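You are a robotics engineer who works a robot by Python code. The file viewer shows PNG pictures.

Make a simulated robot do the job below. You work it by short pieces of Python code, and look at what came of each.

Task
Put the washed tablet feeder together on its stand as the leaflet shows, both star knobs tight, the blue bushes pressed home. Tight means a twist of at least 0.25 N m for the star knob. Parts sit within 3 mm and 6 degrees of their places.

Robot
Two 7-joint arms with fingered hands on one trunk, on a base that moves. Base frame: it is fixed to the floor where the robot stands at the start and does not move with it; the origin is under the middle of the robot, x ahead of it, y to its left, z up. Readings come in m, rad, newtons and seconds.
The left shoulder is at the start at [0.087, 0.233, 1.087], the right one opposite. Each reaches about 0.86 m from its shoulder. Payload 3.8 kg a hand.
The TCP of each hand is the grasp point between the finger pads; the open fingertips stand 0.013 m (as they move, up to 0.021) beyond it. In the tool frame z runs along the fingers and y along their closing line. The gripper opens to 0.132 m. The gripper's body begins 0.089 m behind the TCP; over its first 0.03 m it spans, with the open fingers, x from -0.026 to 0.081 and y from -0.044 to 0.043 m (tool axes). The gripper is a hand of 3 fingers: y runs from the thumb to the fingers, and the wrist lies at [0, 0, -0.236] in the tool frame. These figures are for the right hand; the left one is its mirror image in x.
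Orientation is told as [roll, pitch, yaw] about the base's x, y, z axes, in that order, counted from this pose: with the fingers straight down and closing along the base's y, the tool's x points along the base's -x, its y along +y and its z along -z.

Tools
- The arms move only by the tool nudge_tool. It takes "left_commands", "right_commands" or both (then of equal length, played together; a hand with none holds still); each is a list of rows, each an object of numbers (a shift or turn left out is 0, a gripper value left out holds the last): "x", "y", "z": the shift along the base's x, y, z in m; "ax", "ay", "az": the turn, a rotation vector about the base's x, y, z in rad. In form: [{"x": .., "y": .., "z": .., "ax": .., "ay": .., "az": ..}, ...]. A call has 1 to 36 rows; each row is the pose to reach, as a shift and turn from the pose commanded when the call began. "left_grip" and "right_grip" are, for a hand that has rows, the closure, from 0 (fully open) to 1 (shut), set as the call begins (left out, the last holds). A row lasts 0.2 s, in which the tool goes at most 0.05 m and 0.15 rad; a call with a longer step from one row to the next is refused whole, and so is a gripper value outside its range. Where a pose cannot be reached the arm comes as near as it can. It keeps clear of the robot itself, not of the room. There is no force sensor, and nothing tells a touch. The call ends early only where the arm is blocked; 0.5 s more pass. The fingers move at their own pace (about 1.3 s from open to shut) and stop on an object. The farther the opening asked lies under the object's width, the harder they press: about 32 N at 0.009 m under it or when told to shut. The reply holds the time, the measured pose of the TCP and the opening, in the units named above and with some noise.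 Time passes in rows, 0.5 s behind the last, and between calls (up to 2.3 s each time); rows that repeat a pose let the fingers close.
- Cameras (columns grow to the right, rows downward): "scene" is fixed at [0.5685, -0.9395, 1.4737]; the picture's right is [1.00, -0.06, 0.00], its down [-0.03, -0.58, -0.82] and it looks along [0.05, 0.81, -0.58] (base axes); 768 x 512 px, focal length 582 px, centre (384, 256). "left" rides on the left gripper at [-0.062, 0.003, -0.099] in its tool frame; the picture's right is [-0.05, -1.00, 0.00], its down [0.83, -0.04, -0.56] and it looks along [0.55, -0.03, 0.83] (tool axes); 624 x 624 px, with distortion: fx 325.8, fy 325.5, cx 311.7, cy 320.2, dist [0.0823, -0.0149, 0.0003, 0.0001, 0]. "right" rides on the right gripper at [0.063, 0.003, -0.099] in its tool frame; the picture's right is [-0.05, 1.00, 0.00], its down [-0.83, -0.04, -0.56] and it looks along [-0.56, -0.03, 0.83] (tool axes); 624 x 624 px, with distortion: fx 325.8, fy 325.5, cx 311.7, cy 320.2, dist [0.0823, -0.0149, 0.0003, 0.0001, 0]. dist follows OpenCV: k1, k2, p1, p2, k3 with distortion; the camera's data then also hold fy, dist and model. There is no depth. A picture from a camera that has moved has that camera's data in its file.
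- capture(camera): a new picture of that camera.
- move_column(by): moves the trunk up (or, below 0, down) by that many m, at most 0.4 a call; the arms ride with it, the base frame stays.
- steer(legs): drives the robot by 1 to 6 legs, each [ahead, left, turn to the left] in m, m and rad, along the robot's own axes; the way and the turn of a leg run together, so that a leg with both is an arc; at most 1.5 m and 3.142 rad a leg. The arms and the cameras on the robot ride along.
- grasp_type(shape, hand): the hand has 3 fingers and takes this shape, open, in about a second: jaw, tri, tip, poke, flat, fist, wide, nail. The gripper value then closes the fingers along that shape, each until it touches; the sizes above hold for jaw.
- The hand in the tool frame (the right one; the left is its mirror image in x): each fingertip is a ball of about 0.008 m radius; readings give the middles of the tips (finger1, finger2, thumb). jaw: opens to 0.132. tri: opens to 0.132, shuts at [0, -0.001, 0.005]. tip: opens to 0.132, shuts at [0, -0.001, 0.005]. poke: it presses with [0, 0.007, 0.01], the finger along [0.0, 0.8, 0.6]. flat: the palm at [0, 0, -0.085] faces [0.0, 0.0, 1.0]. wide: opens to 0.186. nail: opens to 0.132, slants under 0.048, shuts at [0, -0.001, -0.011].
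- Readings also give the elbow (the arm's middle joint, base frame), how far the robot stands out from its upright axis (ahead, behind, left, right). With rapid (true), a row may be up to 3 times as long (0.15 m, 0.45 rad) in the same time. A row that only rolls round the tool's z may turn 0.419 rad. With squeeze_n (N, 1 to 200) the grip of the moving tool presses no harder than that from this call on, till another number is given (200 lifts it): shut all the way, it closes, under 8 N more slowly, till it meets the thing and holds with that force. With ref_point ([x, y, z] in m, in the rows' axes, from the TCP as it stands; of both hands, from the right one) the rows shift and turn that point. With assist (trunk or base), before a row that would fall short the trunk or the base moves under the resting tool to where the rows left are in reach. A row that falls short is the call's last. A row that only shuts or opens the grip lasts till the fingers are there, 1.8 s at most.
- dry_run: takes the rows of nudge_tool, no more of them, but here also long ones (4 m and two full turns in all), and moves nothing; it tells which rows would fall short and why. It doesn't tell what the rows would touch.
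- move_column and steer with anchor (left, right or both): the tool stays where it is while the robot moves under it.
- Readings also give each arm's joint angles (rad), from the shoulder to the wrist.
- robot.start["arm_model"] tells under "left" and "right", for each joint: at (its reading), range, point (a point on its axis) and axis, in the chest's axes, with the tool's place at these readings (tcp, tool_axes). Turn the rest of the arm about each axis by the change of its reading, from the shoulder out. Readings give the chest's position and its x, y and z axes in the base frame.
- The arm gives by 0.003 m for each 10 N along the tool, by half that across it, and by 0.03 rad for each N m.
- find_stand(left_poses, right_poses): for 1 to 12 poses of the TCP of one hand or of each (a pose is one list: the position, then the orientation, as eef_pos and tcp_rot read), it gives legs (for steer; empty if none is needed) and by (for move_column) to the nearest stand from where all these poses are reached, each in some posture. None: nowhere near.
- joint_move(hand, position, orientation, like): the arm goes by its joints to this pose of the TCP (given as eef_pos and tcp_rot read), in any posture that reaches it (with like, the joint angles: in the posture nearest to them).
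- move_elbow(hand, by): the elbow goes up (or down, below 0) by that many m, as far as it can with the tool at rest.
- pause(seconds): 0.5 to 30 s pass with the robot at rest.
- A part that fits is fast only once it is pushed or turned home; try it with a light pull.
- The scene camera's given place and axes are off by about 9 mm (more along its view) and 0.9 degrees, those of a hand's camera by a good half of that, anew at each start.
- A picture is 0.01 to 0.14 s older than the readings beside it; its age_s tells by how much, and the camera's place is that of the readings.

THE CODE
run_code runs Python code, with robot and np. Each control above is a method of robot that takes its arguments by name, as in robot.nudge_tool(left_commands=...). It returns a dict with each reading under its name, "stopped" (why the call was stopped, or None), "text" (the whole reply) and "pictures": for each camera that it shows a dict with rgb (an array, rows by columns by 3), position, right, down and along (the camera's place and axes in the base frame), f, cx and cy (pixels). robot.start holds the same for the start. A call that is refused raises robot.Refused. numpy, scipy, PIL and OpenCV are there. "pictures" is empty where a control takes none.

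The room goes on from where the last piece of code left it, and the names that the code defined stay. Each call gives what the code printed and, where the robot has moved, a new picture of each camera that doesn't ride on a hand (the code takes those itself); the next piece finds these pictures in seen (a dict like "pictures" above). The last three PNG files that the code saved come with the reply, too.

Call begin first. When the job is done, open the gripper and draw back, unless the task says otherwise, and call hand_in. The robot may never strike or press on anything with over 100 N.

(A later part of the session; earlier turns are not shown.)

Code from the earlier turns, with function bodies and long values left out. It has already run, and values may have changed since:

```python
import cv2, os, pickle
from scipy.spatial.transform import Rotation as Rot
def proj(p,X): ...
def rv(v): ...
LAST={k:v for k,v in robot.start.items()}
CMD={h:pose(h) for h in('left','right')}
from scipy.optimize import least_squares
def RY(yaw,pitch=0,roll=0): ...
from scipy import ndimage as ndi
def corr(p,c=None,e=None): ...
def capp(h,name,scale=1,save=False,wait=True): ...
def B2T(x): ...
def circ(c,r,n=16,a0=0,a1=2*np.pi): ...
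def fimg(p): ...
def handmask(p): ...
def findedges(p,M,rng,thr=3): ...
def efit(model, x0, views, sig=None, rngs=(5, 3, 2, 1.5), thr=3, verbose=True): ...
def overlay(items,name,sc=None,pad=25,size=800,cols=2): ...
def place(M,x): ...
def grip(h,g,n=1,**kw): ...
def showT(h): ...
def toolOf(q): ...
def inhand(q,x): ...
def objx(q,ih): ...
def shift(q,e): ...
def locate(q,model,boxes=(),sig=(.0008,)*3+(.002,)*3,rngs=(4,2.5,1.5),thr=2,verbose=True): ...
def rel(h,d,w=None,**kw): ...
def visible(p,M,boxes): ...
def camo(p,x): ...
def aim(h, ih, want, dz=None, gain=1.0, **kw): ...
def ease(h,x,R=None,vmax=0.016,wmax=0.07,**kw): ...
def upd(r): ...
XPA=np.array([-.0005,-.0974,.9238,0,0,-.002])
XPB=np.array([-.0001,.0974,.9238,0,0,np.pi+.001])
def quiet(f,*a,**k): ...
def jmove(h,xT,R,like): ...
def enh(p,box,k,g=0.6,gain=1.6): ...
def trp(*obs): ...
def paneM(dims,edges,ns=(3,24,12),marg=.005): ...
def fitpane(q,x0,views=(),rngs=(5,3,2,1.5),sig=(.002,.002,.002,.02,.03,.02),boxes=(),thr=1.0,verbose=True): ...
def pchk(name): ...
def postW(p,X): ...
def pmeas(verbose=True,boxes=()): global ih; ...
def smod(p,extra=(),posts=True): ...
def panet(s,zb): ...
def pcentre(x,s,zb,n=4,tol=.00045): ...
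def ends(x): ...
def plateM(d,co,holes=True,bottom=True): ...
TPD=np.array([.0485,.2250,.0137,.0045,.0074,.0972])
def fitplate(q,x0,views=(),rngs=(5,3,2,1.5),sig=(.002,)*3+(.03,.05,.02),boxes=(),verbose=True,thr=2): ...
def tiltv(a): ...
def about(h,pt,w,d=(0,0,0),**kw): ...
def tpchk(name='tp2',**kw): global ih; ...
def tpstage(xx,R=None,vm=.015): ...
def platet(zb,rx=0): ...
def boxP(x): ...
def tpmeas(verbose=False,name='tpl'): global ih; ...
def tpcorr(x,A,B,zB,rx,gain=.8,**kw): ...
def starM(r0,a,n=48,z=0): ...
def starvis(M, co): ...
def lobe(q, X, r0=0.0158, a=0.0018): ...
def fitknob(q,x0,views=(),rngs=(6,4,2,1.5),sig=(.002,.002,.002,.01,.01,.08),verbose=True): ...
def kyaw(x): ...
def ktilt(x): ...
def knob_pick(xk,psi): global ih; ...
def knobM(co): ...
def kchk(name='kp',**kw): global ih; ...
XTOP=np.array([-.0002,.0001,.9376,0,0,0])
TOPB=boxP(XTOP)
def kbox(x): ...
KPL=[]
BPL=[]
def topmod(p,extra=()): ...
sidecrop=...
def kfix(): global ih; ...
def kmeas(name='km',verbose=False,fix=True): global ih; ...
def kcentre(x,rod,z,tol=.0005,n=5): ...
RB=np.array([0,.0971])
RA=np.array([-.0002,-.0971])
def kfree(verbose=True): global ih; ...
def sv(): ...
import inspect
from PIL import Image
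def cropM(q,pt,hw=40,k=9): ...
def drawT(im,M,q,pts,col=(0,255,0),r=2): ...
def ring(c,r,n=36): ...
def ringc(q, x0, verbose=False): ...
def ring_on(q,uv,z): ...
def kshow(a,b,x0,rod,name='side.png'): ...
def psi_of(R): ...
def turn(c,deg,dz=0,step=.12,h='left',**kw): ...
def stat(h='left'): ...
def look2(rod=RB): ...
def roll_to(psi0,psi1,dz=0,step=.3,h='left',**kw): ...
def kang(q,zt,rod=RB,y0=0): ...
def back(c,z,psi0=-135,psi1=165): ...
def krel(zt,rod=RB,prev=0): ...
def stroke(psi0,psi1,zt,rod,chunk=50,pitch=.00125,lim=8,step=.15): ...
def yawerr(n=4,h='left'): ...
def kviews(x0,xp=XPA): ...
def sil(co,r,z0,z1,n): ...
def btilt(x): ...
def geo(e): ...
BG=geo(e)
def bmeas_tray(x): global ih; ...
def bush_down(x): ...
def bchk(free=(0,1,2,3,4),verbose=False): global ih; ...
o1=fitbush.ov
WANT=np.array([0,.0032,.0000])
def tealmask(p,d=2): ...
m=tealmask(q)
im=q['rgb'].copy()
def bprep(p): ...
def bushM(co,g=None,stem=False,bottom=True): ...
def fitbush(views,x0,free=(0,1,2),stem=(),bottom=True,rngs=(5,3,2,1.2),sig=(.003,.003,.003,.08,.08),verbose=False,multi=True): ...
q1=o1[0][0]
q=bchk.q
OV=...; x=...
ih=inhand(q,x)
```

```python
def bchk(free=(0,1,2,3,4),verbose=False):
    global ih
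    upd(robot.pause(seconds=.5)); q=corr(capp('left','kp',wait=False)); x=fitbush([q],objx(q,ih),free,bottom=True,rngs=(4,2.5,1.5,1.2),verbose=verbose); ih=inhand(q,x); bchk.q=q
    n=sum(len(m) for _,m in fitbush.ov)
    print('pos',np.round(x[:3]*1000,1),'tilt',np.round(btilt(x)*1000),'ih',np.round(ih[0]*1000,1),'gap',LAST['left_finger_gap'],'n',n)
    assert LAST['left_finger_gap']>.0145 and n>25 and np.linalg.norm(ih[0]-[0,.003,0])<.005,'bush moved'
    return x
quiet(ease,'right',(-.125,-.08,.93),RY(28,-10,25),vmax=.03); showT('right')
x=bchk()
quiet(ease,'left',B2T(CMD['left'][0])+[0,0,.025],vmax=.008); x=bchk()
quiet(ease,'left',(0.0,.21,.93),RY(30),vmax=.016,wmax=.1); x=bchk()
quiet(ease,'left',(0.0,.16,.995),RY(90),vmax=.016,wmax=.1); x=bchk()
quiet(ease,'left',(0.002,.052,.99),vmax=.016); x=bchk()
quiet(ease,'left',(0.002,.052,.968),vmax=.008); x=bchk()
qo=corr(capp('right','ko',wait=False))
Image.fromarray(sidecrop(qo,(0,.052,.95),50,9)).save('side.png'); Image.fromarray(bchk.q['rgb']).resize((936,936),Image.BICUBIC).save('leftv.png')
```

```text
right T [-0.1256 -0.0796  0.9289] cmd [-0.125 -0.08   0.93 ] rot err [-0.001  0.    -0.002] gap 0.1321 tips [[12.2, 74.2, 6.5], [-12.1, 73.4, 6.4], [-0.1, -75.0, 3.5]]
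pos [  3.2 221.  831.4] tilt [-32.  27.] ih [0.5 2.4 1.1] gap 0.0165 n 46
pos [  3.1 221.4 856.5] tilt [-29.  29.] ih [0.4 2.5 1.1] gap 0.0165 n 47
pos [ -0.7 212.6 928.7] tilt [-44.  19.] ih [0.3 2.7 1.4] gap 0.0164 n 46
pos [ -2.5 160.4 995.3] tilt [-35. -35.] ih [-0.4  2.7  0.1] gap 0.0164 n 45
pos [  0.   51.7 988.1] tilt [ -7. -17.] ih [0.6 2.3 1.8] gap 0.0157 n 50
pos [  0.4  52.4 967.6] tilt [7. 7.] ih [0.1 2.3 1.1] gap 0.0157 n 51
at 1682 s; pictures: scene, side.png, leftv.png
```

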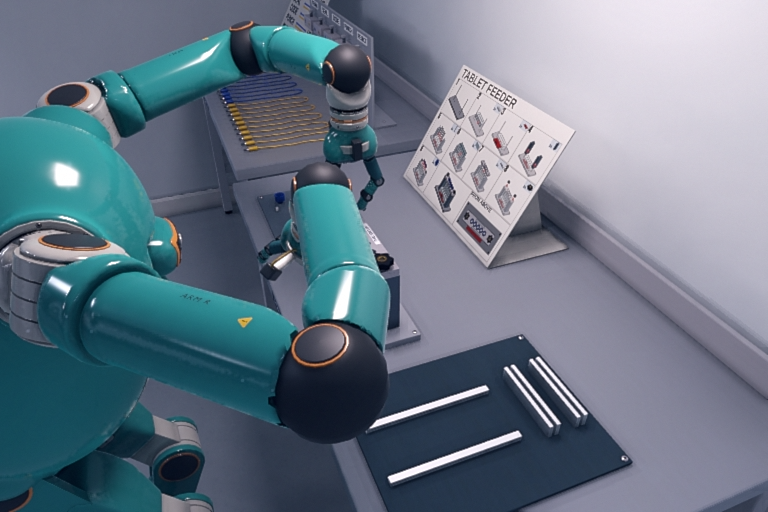

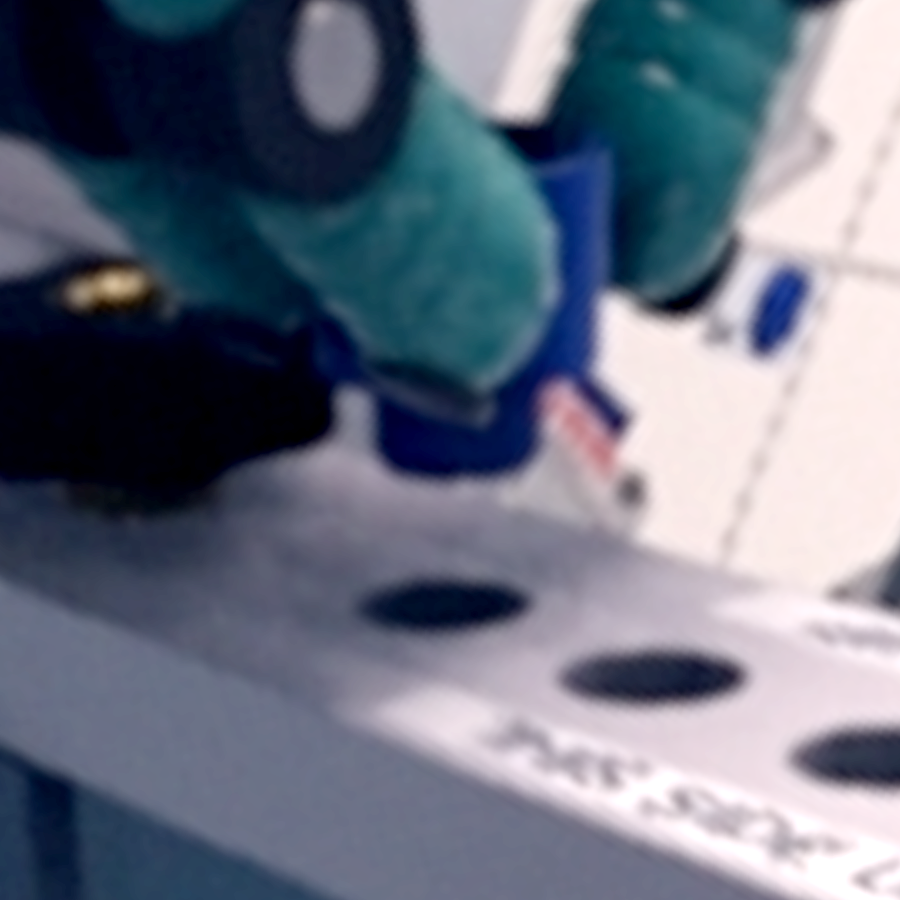

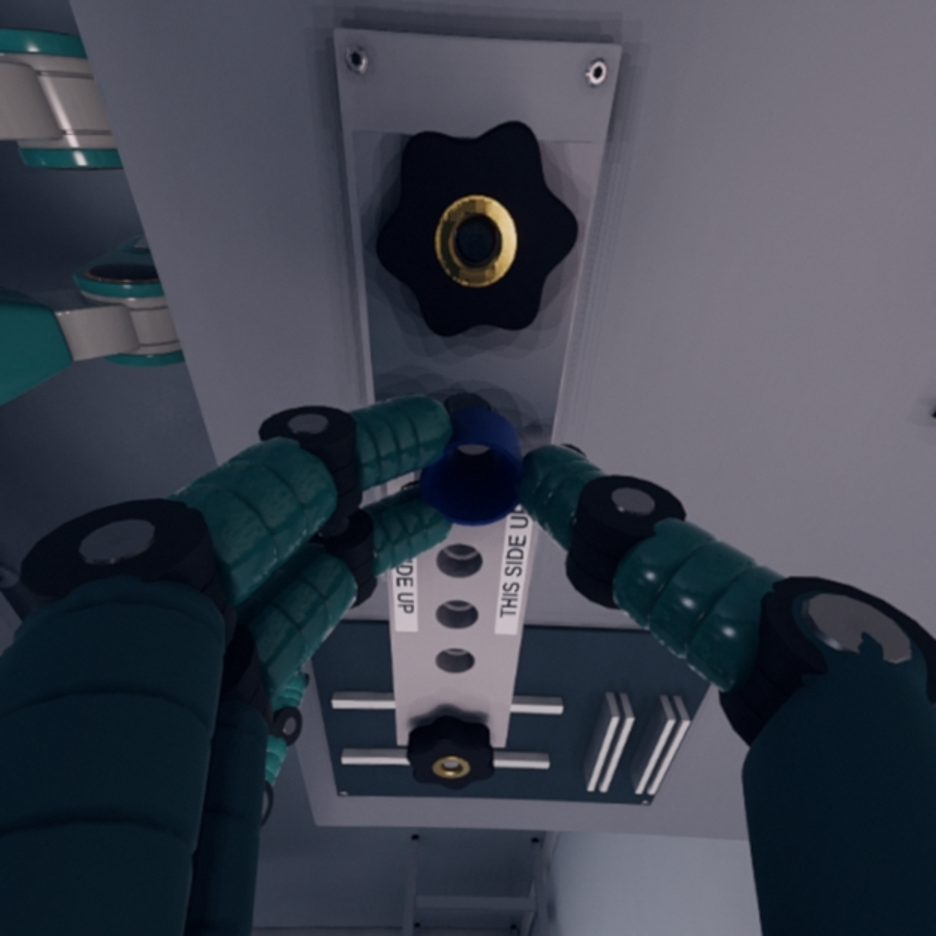

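```python
def bbox(x): return place(np.array([[.0128*np.cos(a),.0128*np.sin(a),z,0,0,1] for a in np.arange(8)*np.pi/4 for z in (0,-BG[2])]+[[.008*np.cos(a),.008*np.sin(a),-BG[4],0,0,1] for a in np.arange(8)*np.pi/4]),x)
HV=[.052,.026,0,-.026,-.052]
def hole(v): return np.array([XTOP[0],XTOP[1]+v])
def bfree(v,verbose=False,show_=True,held=True,x0=None):
    global ih
    upd(robot.pause(seconds=.5)); q=corr(capp('left','km',wait=False)); qo=corr(capp('right','ko',wait=False))
    if x0 is None: x0=objx(q,ih)
    a=locate(q,lambda p: topmod(p,[bbox(x0)]),sig=(.001,)*3+(.002,)*3,rngs=(5,3,2,1.5),verbose=verbose)
    b=locate(qo,lambda p: np.vstack([topmod(p,[bbox(x0)]),visible(p,postW(p,XPB if v>0 else XPA),[TOPB])]),sig=(.001,)*3+(.003,)*3,rngs=(5,3,2,1.5),verbose=verbose)
    if held: x0=objx(a,ih)
    x=fitbush([a,b],x0,(0,1,2,3,4),stem=('right',),rngs=(4,2.5,1.5,1.2),verbose=verbose)
    if held: ih=inhand(a,x)
    f=x[:3]-BG[4]*rv(x[3:6])[:,2]; bfree.a=a; bfree.b=b; bfree.f=f
    print('top',np.round((x[:3]-np.r_[hole(v),0])*1000,2),'foot',np.round((f-np.r_[hole(v),XTOP[2]])*1000,2),'tilt',np.round(btilt(x)*1000),'ih',np.round(ih[0]*1000,1),'tcp z',round(B2T(toolOf(a)[0])[2]*1000,1),'cmd',np.round(B2T(CMD['left'][0])*1000,1),'gap',LAST['left_finger_gap'])
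    if show_:
        pt=np.r_[hole(v),.949]; M=cropM(b,pt,32,12); im=sidecrop(b,pt,32,12).copy()
        drawT(im,M,b,[B2T(p) for p in fitbush.ov[1][1][:,:3]]); drawT(im,M,b,ring(np.r_[hole(v),XTOP[2]],.0075,16),(255,0,0))
        overlay(fitbush.ov[:1],'t',pad=25,size=768); Image.fromarray(np.hstack([im,np.array(Image.open('t.png'))])).save('t.png')
    return x
x=bfree(.052,True)
```

```text
loc n 122 med 0.15 e [ 4.2 -0.1  1.  -0.9 25.2 -1. ] sd [0.19 0.2  0.11 0.87 0.96 0.76]
loc n 178 med 0.19 e [-1.4 -1.1 -1.3  0.4 -3.6 -0.9] sd [0.38 0.4  0.25 1.04 1.62 1.35]
score 36.9 of 134
top [  2.37   1.09 970.2 ] foot [ 1.59  1.03 10.11] tilt [-2. 34.] ih [-0.8  2.5 -0.4] tcp z 969.7 cmd [  2.  52. 968.] gap 0.0157
at 1683 s; pictures: scene, t.png
```

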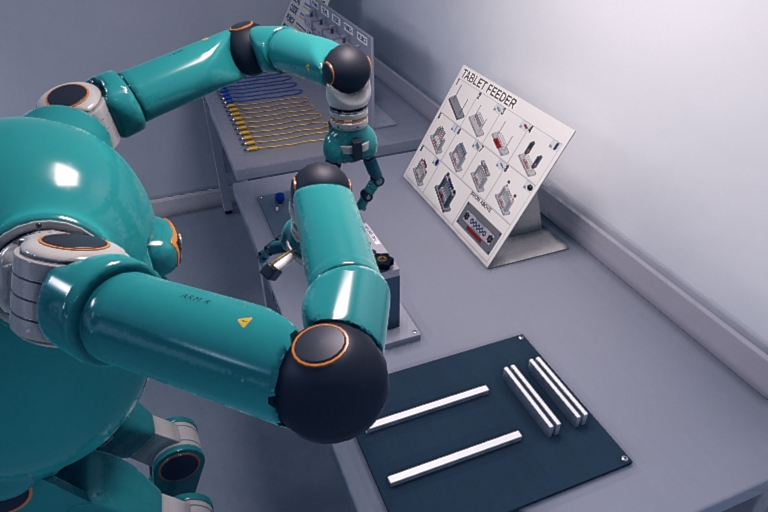

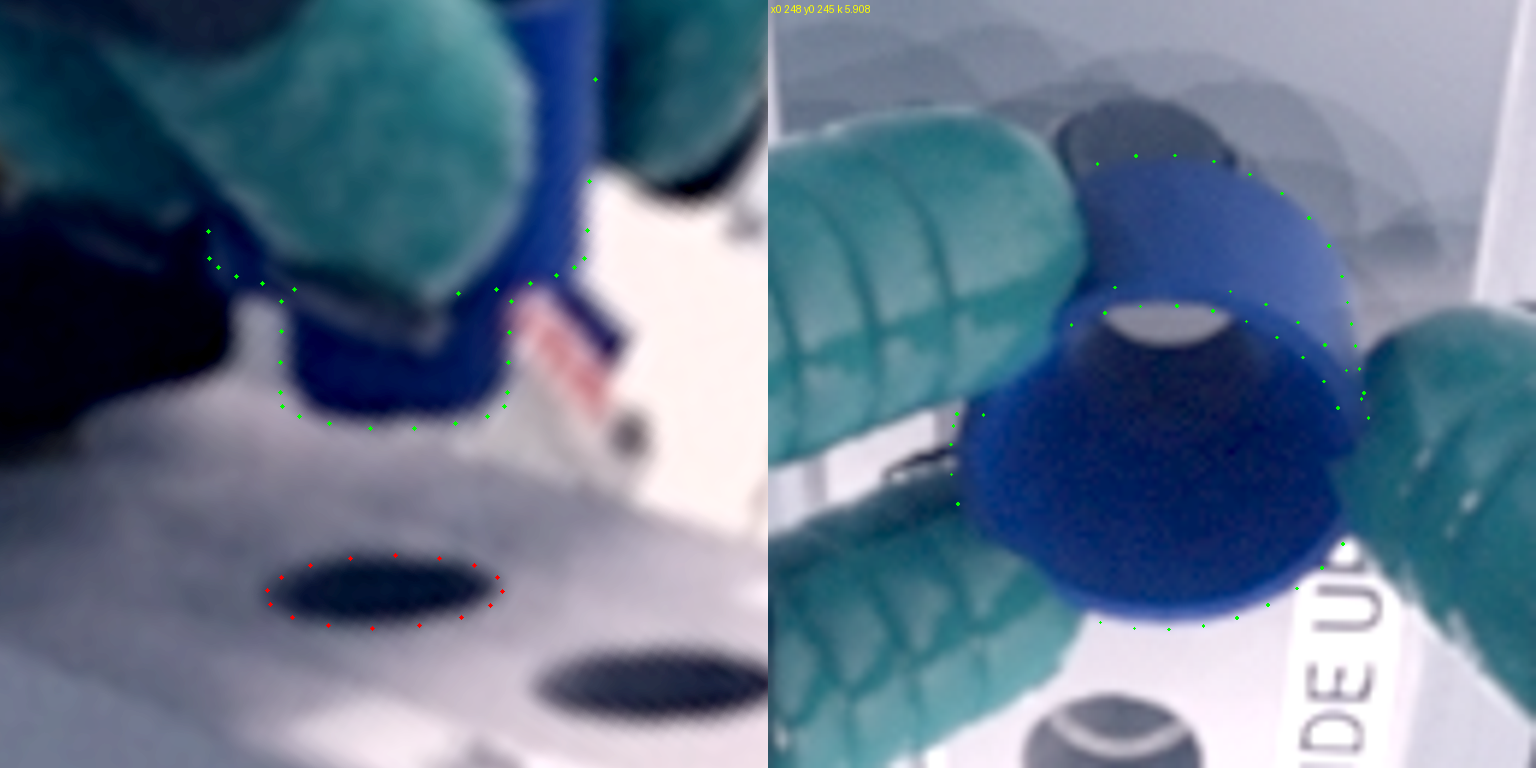

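```python
q=corr(capp('left','km',wait=False)); x0=objx(q,ih)
M0=topmod(q,[bbox(x0)])
a=locate(q,lambda p: topmod(p,[bbox(x0)]),sig=(.001,)*3+(.002,)*3,rngs=(5,3,2,1.5)); Ma=locate.M
overlay([(q,M0),(a,Ma)],'ov',pad=5,size=1000)
```

```text
loc n 122 med 0.16 e [ 4.2 -0.1  1.  -0.9 25.1 -1.1] sd [0.18 0.2  0.11 0.87 0.95 0.74]
at 1683 s; pictures: ov.png
```

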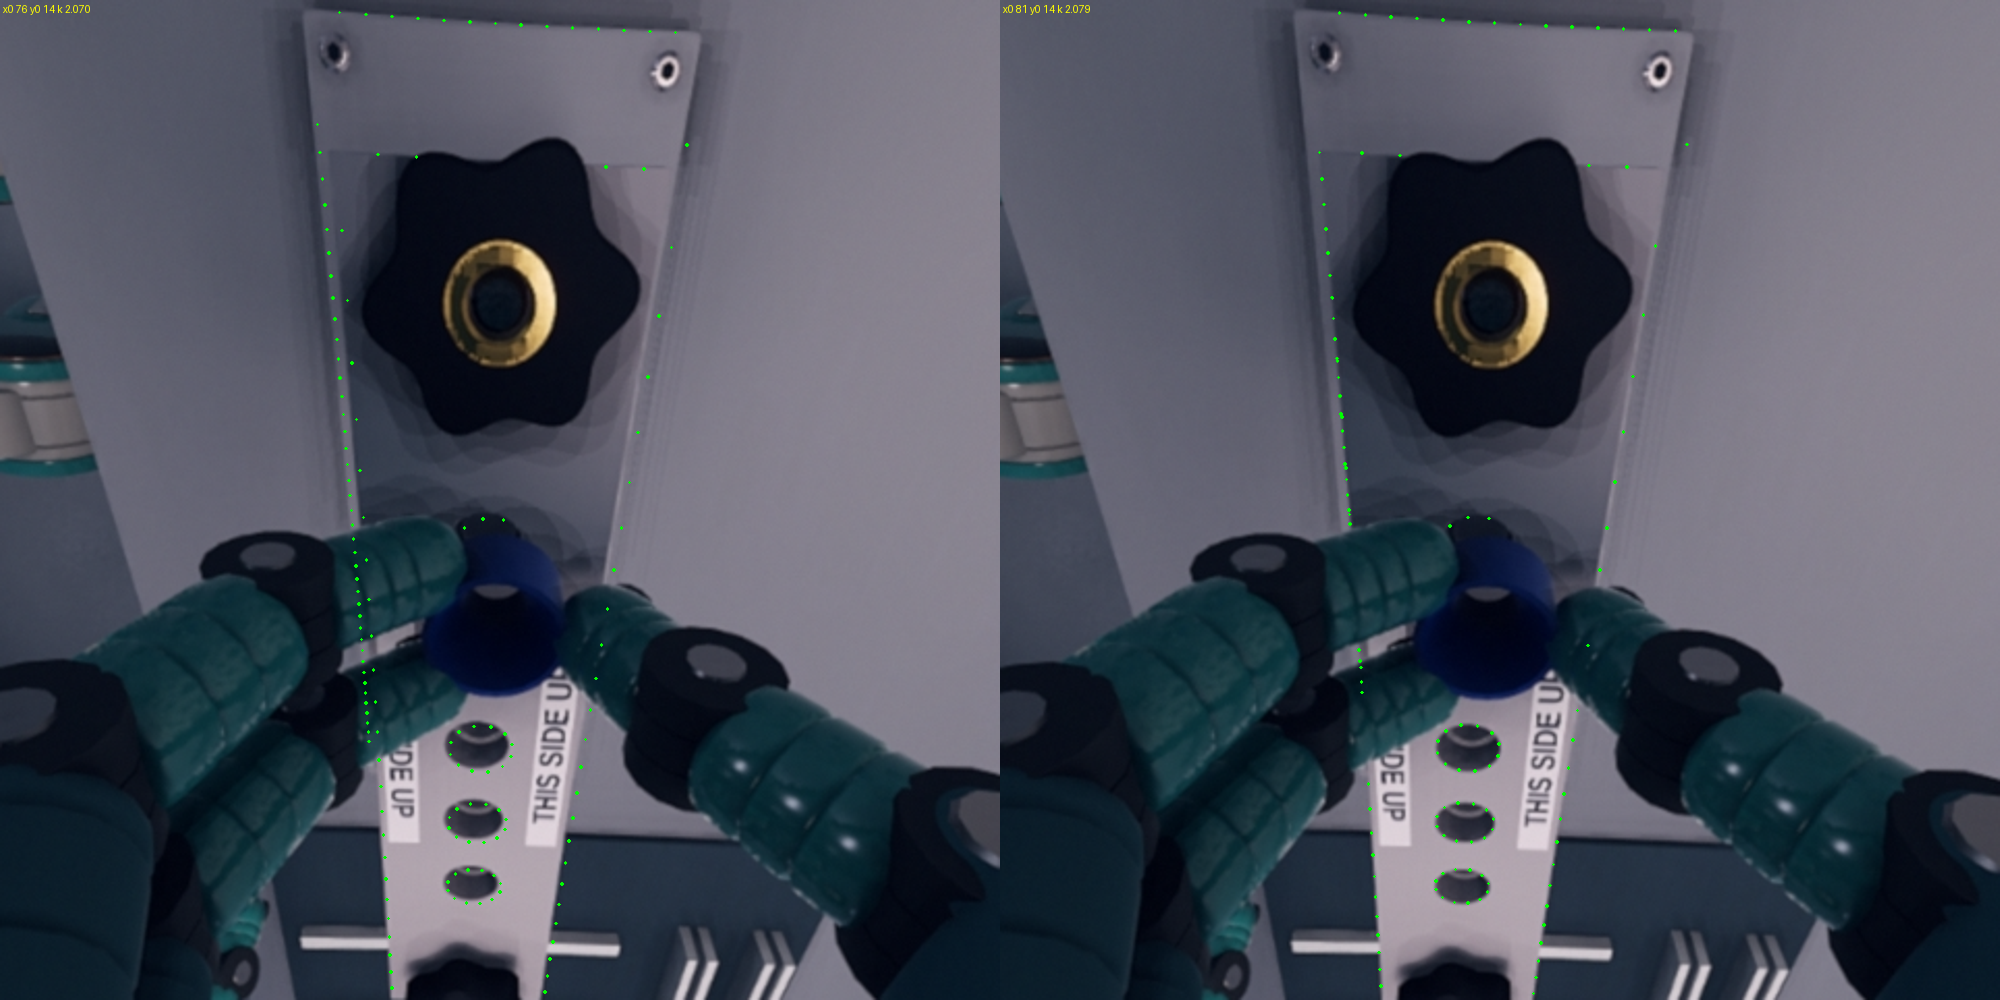

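```python
def locT(q,model,free=(0,1,2,5),sig=(.0015,)*3+(.004,)*3,rngs=(4,2.5,1.5,1.2),thr=2,verbose=True):
    q=dict(q); fimg(q); q.pop('_m',None); handmask(q); free=list(free); e=np.zeros(len(free)); M=model(q)
    def E6(e): f=np.zeros(6); f[free]=e; return f
    for rng in rngs:
        E,nn,ok=findedges(shift(q,E6(e)),M,rng,thr)
        f=lambda e: np.r_[((proj(shift(q,E6(e)),M[:,:3])-E)*nn).sum(1)[ok]/0.6,e/np.array(sig)[free]]
        so=least_squares(f,e,loss='cauchy',f_scale=max(1,rng/1.5),x_scale=1e-3); e=so.x
    r=so.fun[:-len(free)]*.6
    if verbose: print('loc n',len(r),'med',round(float(np.median(np.abs(r))),2),'e',np.round(e*1000,1),'sd',np.round(np.sqrt(np.diag(np.linalg.inv(so.jac.T@so.jac)))*1000,2))
    q2=shift(q,E6(e)); q2.pop('_m'); locate.M=M[ok]; locT.e=e; return q2
def toponly(p,extra=()):
    ex=list(extra)+KPL+BPL; M=plateM(TPD+[0,0,0,0,.0001,0],camo(p,XTOP)); M=M[~((np.abs(np.abs(M[:,1])-.0972)<.006)&(np.abs(M[:,0])<.006))]
    R=np.vstack([place(circ((0,0,0),.0075,12),np.r_[r,.9545,0,0,0]) for r in (RA,RB)])
    return np.vstack([visible(p,place(M,XTOP),ex),visible(p,R,list(extra)+BPL)])
a=locT(q,lambda p: toponly(p,[bbox(x0)])); overlay([(a,locate.M)],'ov',pad=5,size=1000)
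src=inspect.getsource(bfree).replace("a=locate(q,lambda p: topmod(p,[bbox(x0)]),sig=(.001,)*3+(.002,)*3,rngs=(5,3,2,1.5),verbose=verbose)","a=locT(q,lambda p: toponly(p,[bbox(x0)]),verbose=verbose)")
exec(src); BSRC=src
x=bfree(.052,True)
```

```text
loc n 107 med 0.18 e [ 1.2 -0.2  1.2 -1.7] sd [0.07 0.06 0.11 0.6 ]
loc n 107 med 0.2 e [ 1.2 -0.1  1.3 -1.7] sd [0.07 0.07 0.11 0.61]
loc n 179 med 0.19 e [-1.4 -1.2 -1.3  0.5 -3.7 -0.9] sd [0.38 0.4  0.25 1.03 1.61 1.35]
score 42.3 of 134
top [  1.5    0.76 969.75] foot [1.45 0.68 9.65] tilt [-4.  3.] ih [-0.4  2.5  0.3] tcp z 970.0 cmd [  2.  52. 968.] gap 0.0157
at 1683 s; pictures: scene, ov.png, t.png
```

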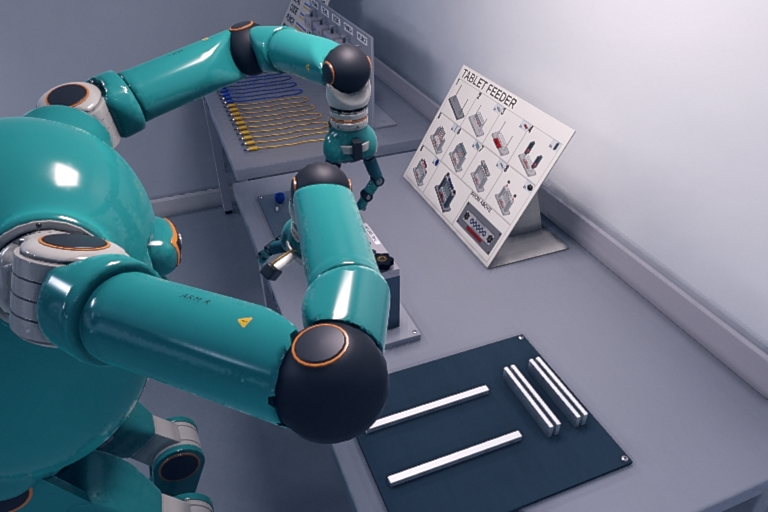

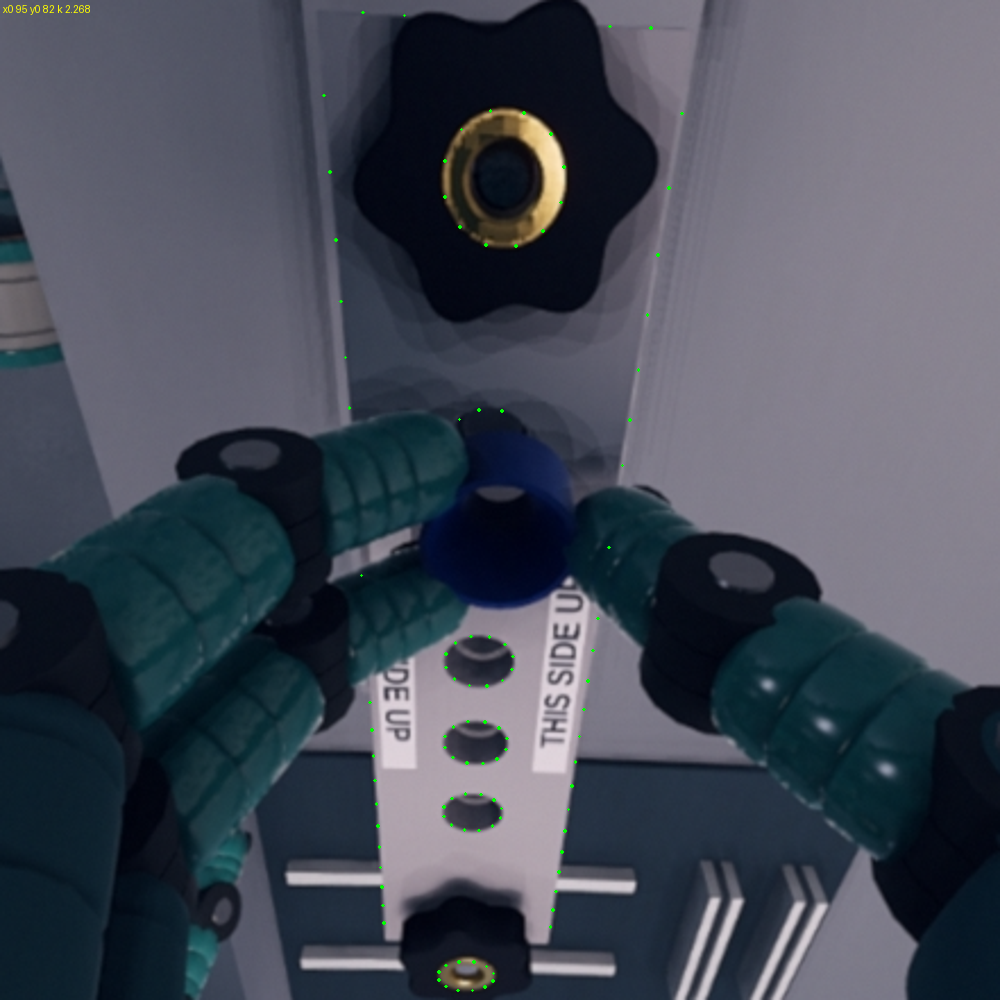

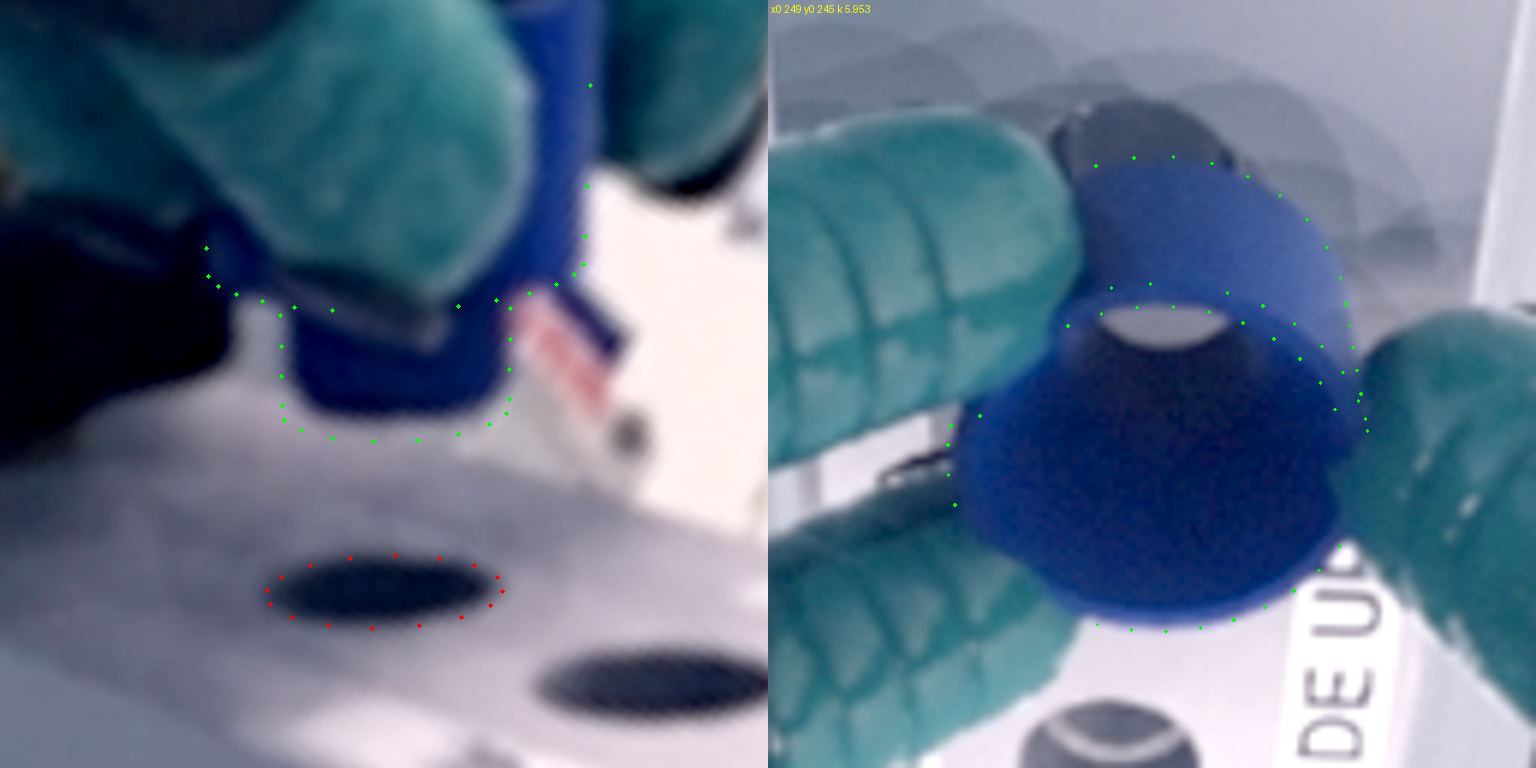

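```python
BG[4]=.0213; BG[3]=.0068
def bcentre(v,zf,tol=.00045,n=6,first=None):
    for k in range(n):
        e=np.r_[hole(v),XTOP[2]+zf]-bfree.f
        if np.linalg.norm(e[:2])<tol and abs(e[2])<.0009: return True
        quiet(rel,'left',e*[.75,.75,.9],step=.003); x=bfree(v,show_=False)
    return False
x=bfree(.052,show_=False)
print(bcentre(.052,.0015)); x=bfree(.052)
```

```text
top [  1.49   0.64 969.88] foot [ 1.52  0.8  10.98] tilt [ 8. -1.] ih [-0.3  2.6  0.1] tcp z 970.0 cmd [  2.  52. 968.] gap 0.0163
top [  0.01  -1.3  962.27] foot [ 0.42 -1.01  3.38] tilt [ 14. -19.] ih [-0.3  2.4 -0.2] tcp z 962.1 cmd [  0.9  51.4 959.5] gap 0.0164
top [  0.02   0.66 960.81] foot [0.49 0.98 1.92] tilt [ 15. -22.] ih [-0.6  2.5 -0.3] tcp z 960.5 cmd [  0.5  52.2 957.8] gap 0.0166
top [ -0.56   0.55 960.18] foot [-0.18  0.72  1.28] tilt [  8. -18.] ih [-0.5  2.4 -0. ] tcp z 960.2 cmd [  0.2  51.4 957.4] gap 0.0166
top [ -0.93  -0.72 959.78] foot [-0.58 -0.54  0.88] tilt [  9. -16.] ih [-0.3  2.4  0.4] tcp z 960.1 cmd [  0.3  50.9 957.6] gap 0.0166
top [ -1.18   0.4  960.65] foot [-0.72  0.5   1.75] tilt [  5. -22.] ih [-0.5  2.4 -0.1] tcp z 960.5 cmd [  0.7  51.3 958.2] gap 0.0166
top [ -0.22  -0.16 960.36] foot [ 0.07 -0.03  1.46] tilt [  6. -14.] ih [-0.4  2.4  0.1] tcp z 960.4 cmd [  1.3  50.9 957.9] gap 0.0166
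False
top [ -0.28   0.08 960.7 ] foot [0.18 0.26 1.8 ] tilt [  8. -22.] ih [-0.6  2.4 -0.2] tcp z 960.5 cmd [  1.3  50.9 957.9] gap 0.0166
at 1691 s; pictures: scene, t.png
```

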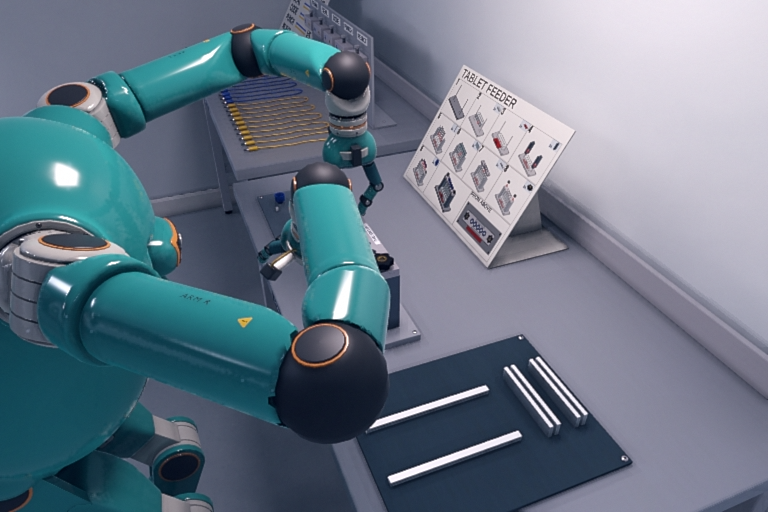

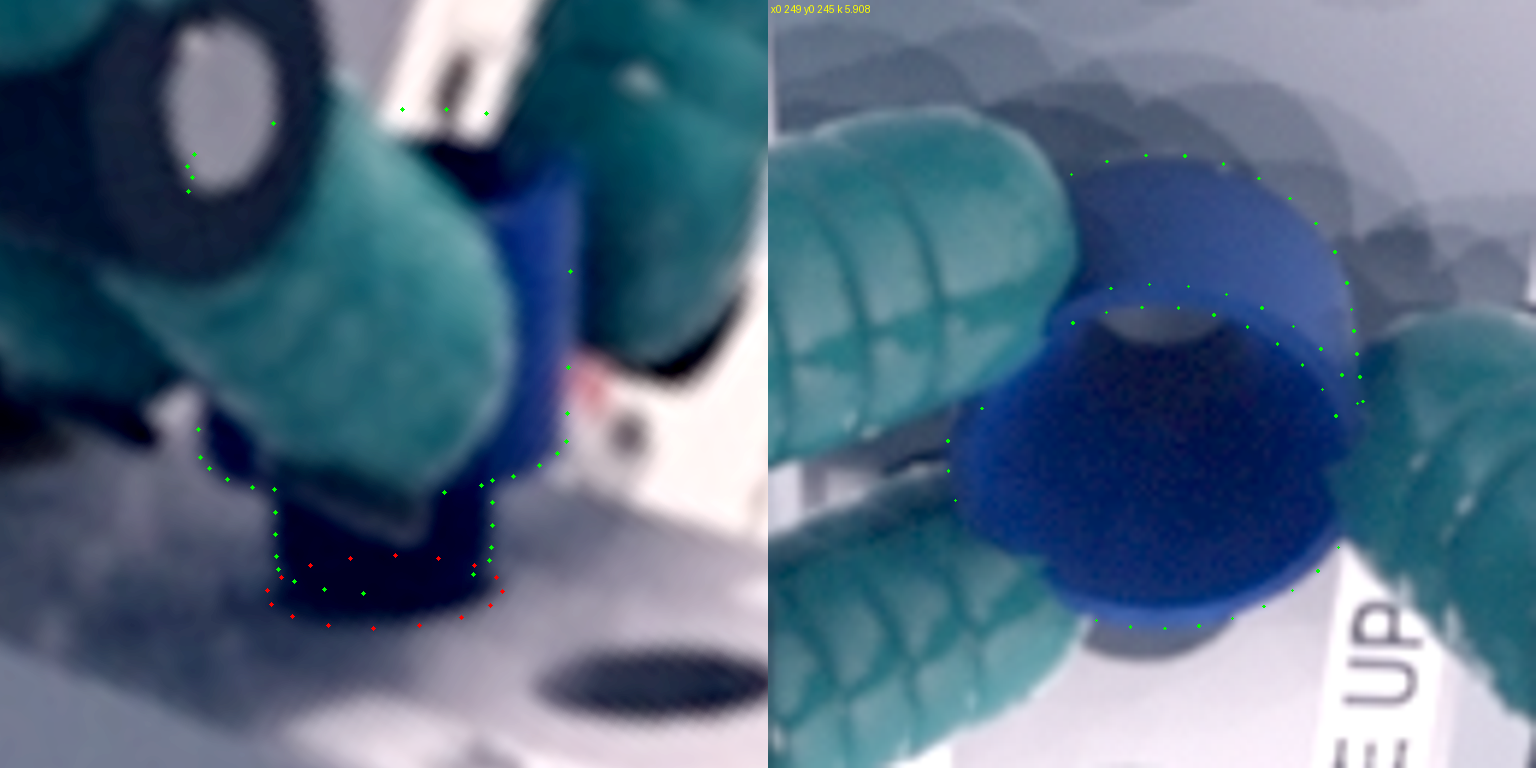

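```python
quiet(rel,'left',(0,0,-.004),step=.001); x=bfree(.052); stat()
```

```text
top [ -1.8   -2.   955.93] foot [ 0.51 -0.64 -2.8 ] tilt [  64. -109.] ih [0.8 3.2 1. ] tcp z 956.9 cmd [  1.3  50.9 953.9] gap 0.0121
cmd [  1.3  50.9 953.9] psi -270.0 err [0.2 0.7 3. ] [ 0.  2. -4.] gap 0.0121 roll [4.363, -1.745]
at 1693 s; pictures: scene, t.png
```

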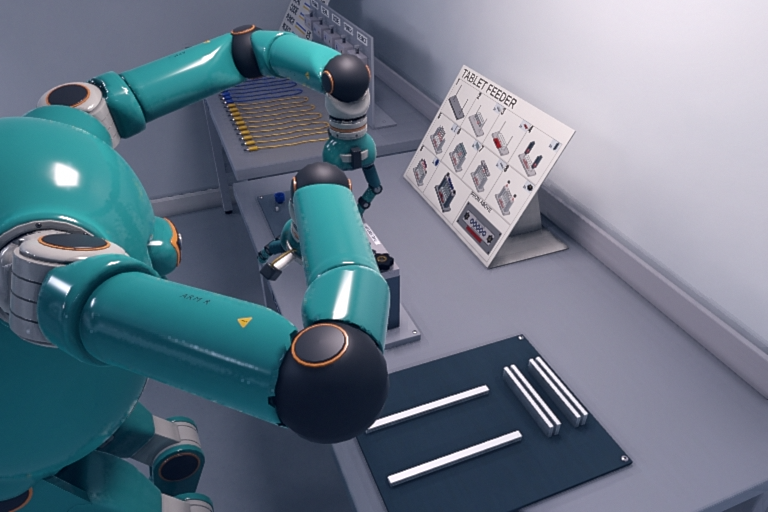

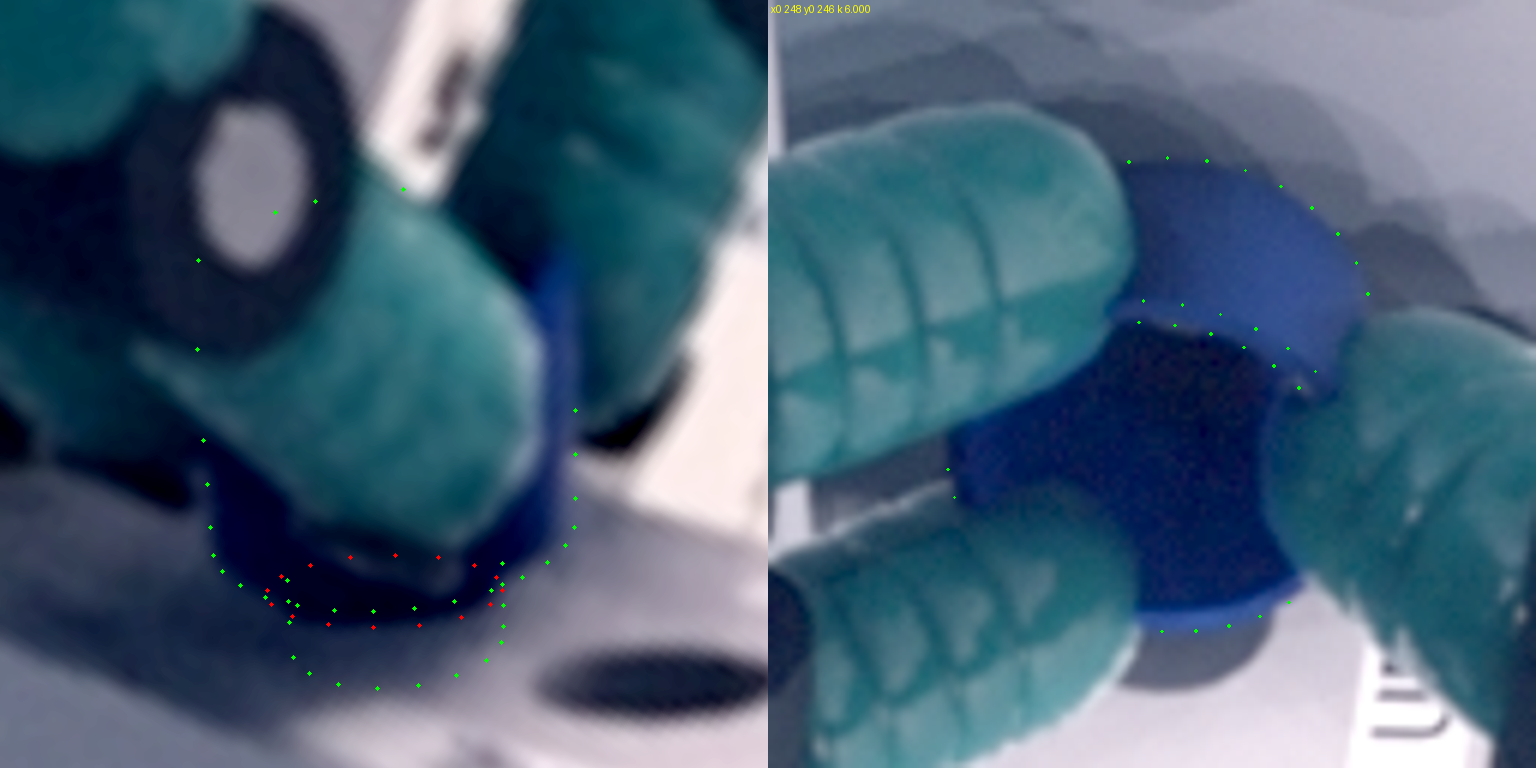

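```python
upd(robot.pause(seconds=1)); stat(); print(LAST['left_fingertips'])
q=corr(capp('left','km',wait=False)); qo=corr(capp('right','ko',wait=False))
im=sidecrop(qo,np.r_[hole(.052),.949],32,12)
Image.fromarray(np.hstack([im,np.array(Image.fromarray(np.clip((q['rgb'][250:378,250:378]/255.)**.6*330,0,255).astype(np.uint8)).resize((768,768),Image.BICUBIC))])).save('t.png')
```

```text
cmd [  1.3  50.9 953.9] psi -270.0 err [0.4 0.6 3. ] [ 0.  2. -4.] gap 0.0115 roll [4.363, -1.745]
[[-0.0119, 0.013, 0.0041], [0.0121, 0.0101, 0.0039], [-0.0004, -0.0123, 0.0034]]
at 1694 s; pictures: scene, t.png
```

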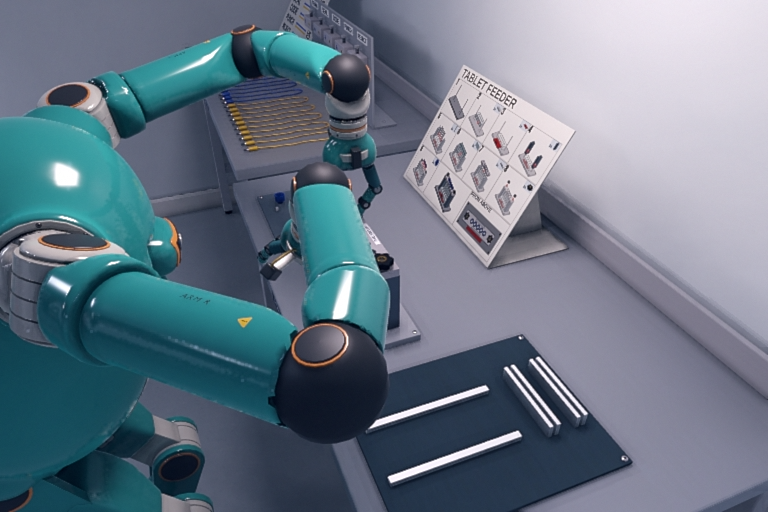

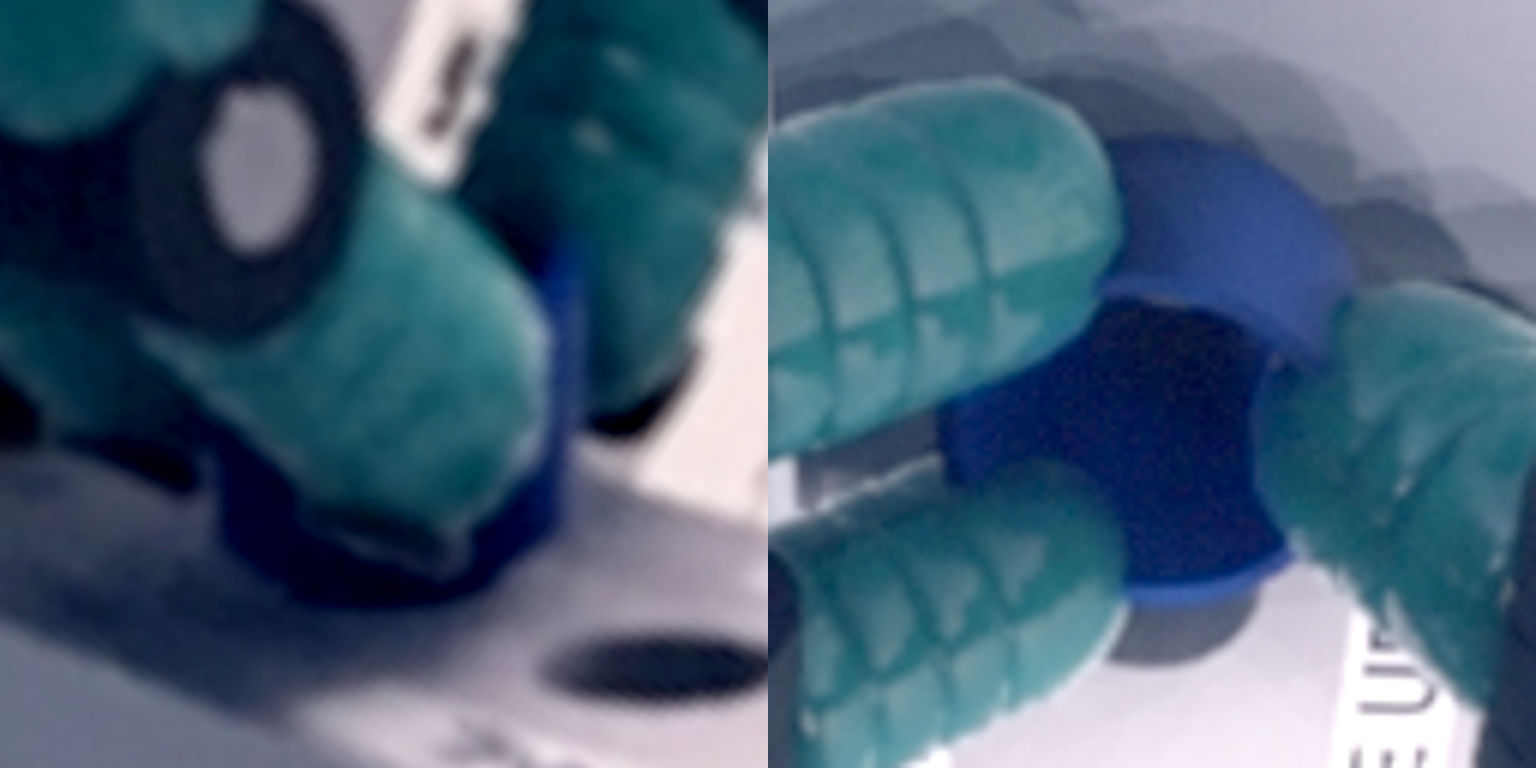

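```python
grip('left',.78,n=3); upd(robot.pause(seconds=.5)); stat()
x=bfree(.052,held=False,x0=np.r_[hole(.052),.956,0,0,0])
```

```text
cmd [  1.3  50.9 953.9] psi -270.0 err [0.4 0.4 2.9] [-2.  2. -4.] gap 0.0281 roll [4.363, -1.745]
top [ -0.5   -0.18 952.67] foot [-0.75 -0.59 -6.22] tilt [-19.  12.] ih [0.8 3.2 1. ] tcp z 956.7 cmd [  1.3  50.9 953.9] gap 0.0281
at 1696 s; pictures: scene, t.png
```

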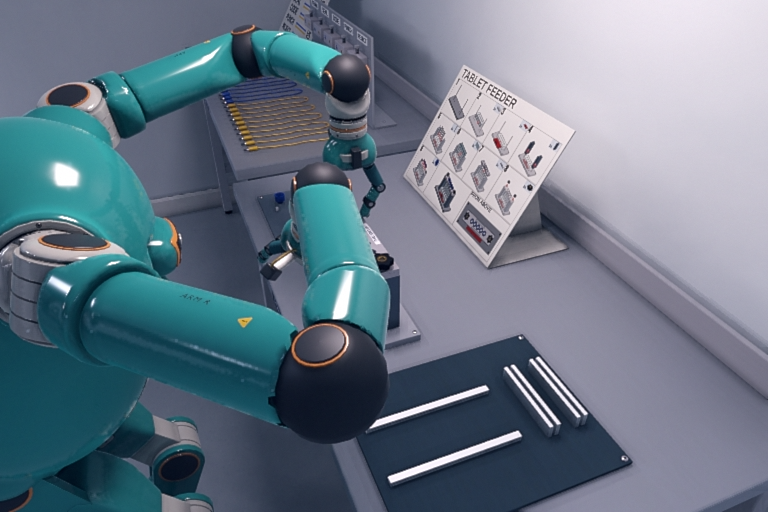

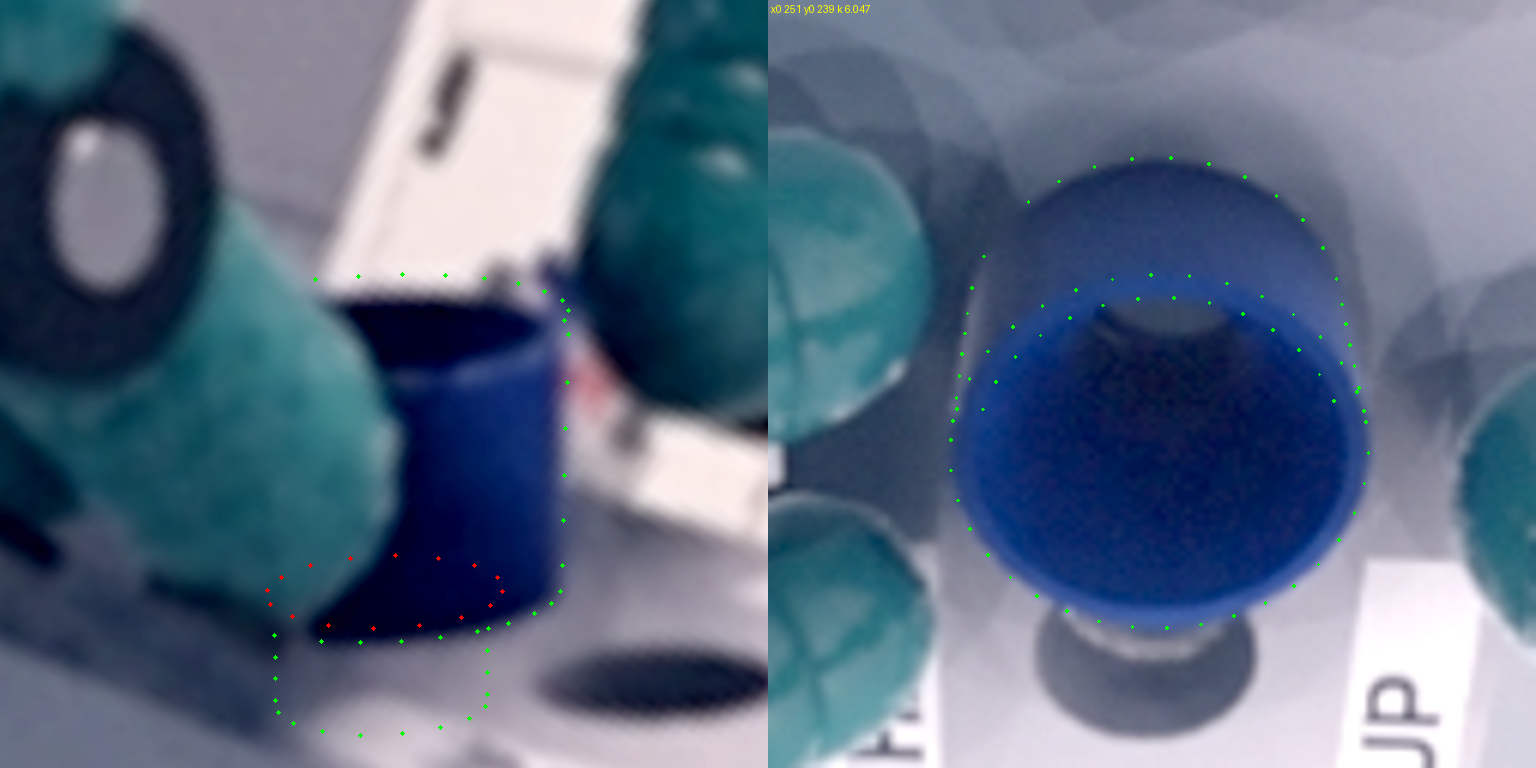

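```python
def both(v,name='t.png',x0=None):
    upd(robot.pause(seconds=.5)); q=corr(capp('left','km',wait=False)); qo=corr(capp('right','ko',wait=False))
    xx=np.r_[hole(v),.9527,0,0,0]
    a=locT(q,lambda p: toponly(p,[bbox(xx)]),verbose=False)
    b=locate(qo,lambda p: np.vstack([topmod(p,[bbox(xx)]),visible(p,postW(p,XPB if v>0 else XPA),[TOPB])]),sig=(.001,)*3+(.003,)*3,rngs=(5,3,2,1.5),verbose=False)
    im=sidecrop(b,np.r_[hole(v),.949],32,12)
    l=np.array(Image.fromarray(np.clip((q['rgb'][236:364,250:378]/255.)**.6*330,0,255).astype(np.uint8)).resize((768,768),Image.BICUBIC))
    Image.fromarray(np.hstack([im,l])).save(name); p,R=toolOf(a); t=B2T(p); c=B2T(p+R@np.array([0,.0037,.005]))
    print('tcp',np.round(t*1000,1),'cmd',np.round(B2T(CMD['left'][0])*1000,1),'dz',round((t[2]-B2T(CMD['left'][0])[2])*1000,1),'tips centre off',np.round((c[:2]-hole(v))*1000,1),'tips',np.round(np.array(LAST['left_fingertips'])*1000,1).tolist())
    both.c=c; both.t=t; both.im=im; return a,b
quiet(ease,'left',np.r_[hole(.052)+[.003,-.001],.974],vmax=.008)
grip('left',1,n=3,squeeze_n=200)
a,b=both(.052); IM0=both.im
```

```text
tcp [  2.9  50.4 975.7] cmd [  2.8  51.1 974. ] dz 1.7 tips centre off [-0.6 -1.7] tips [[-12.3, 1.0, 2.9], [11.4, 1.0, 2.7], [0.2, 0.9, 0.8]]
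at 1702 s; pictures: scene, t.png
```

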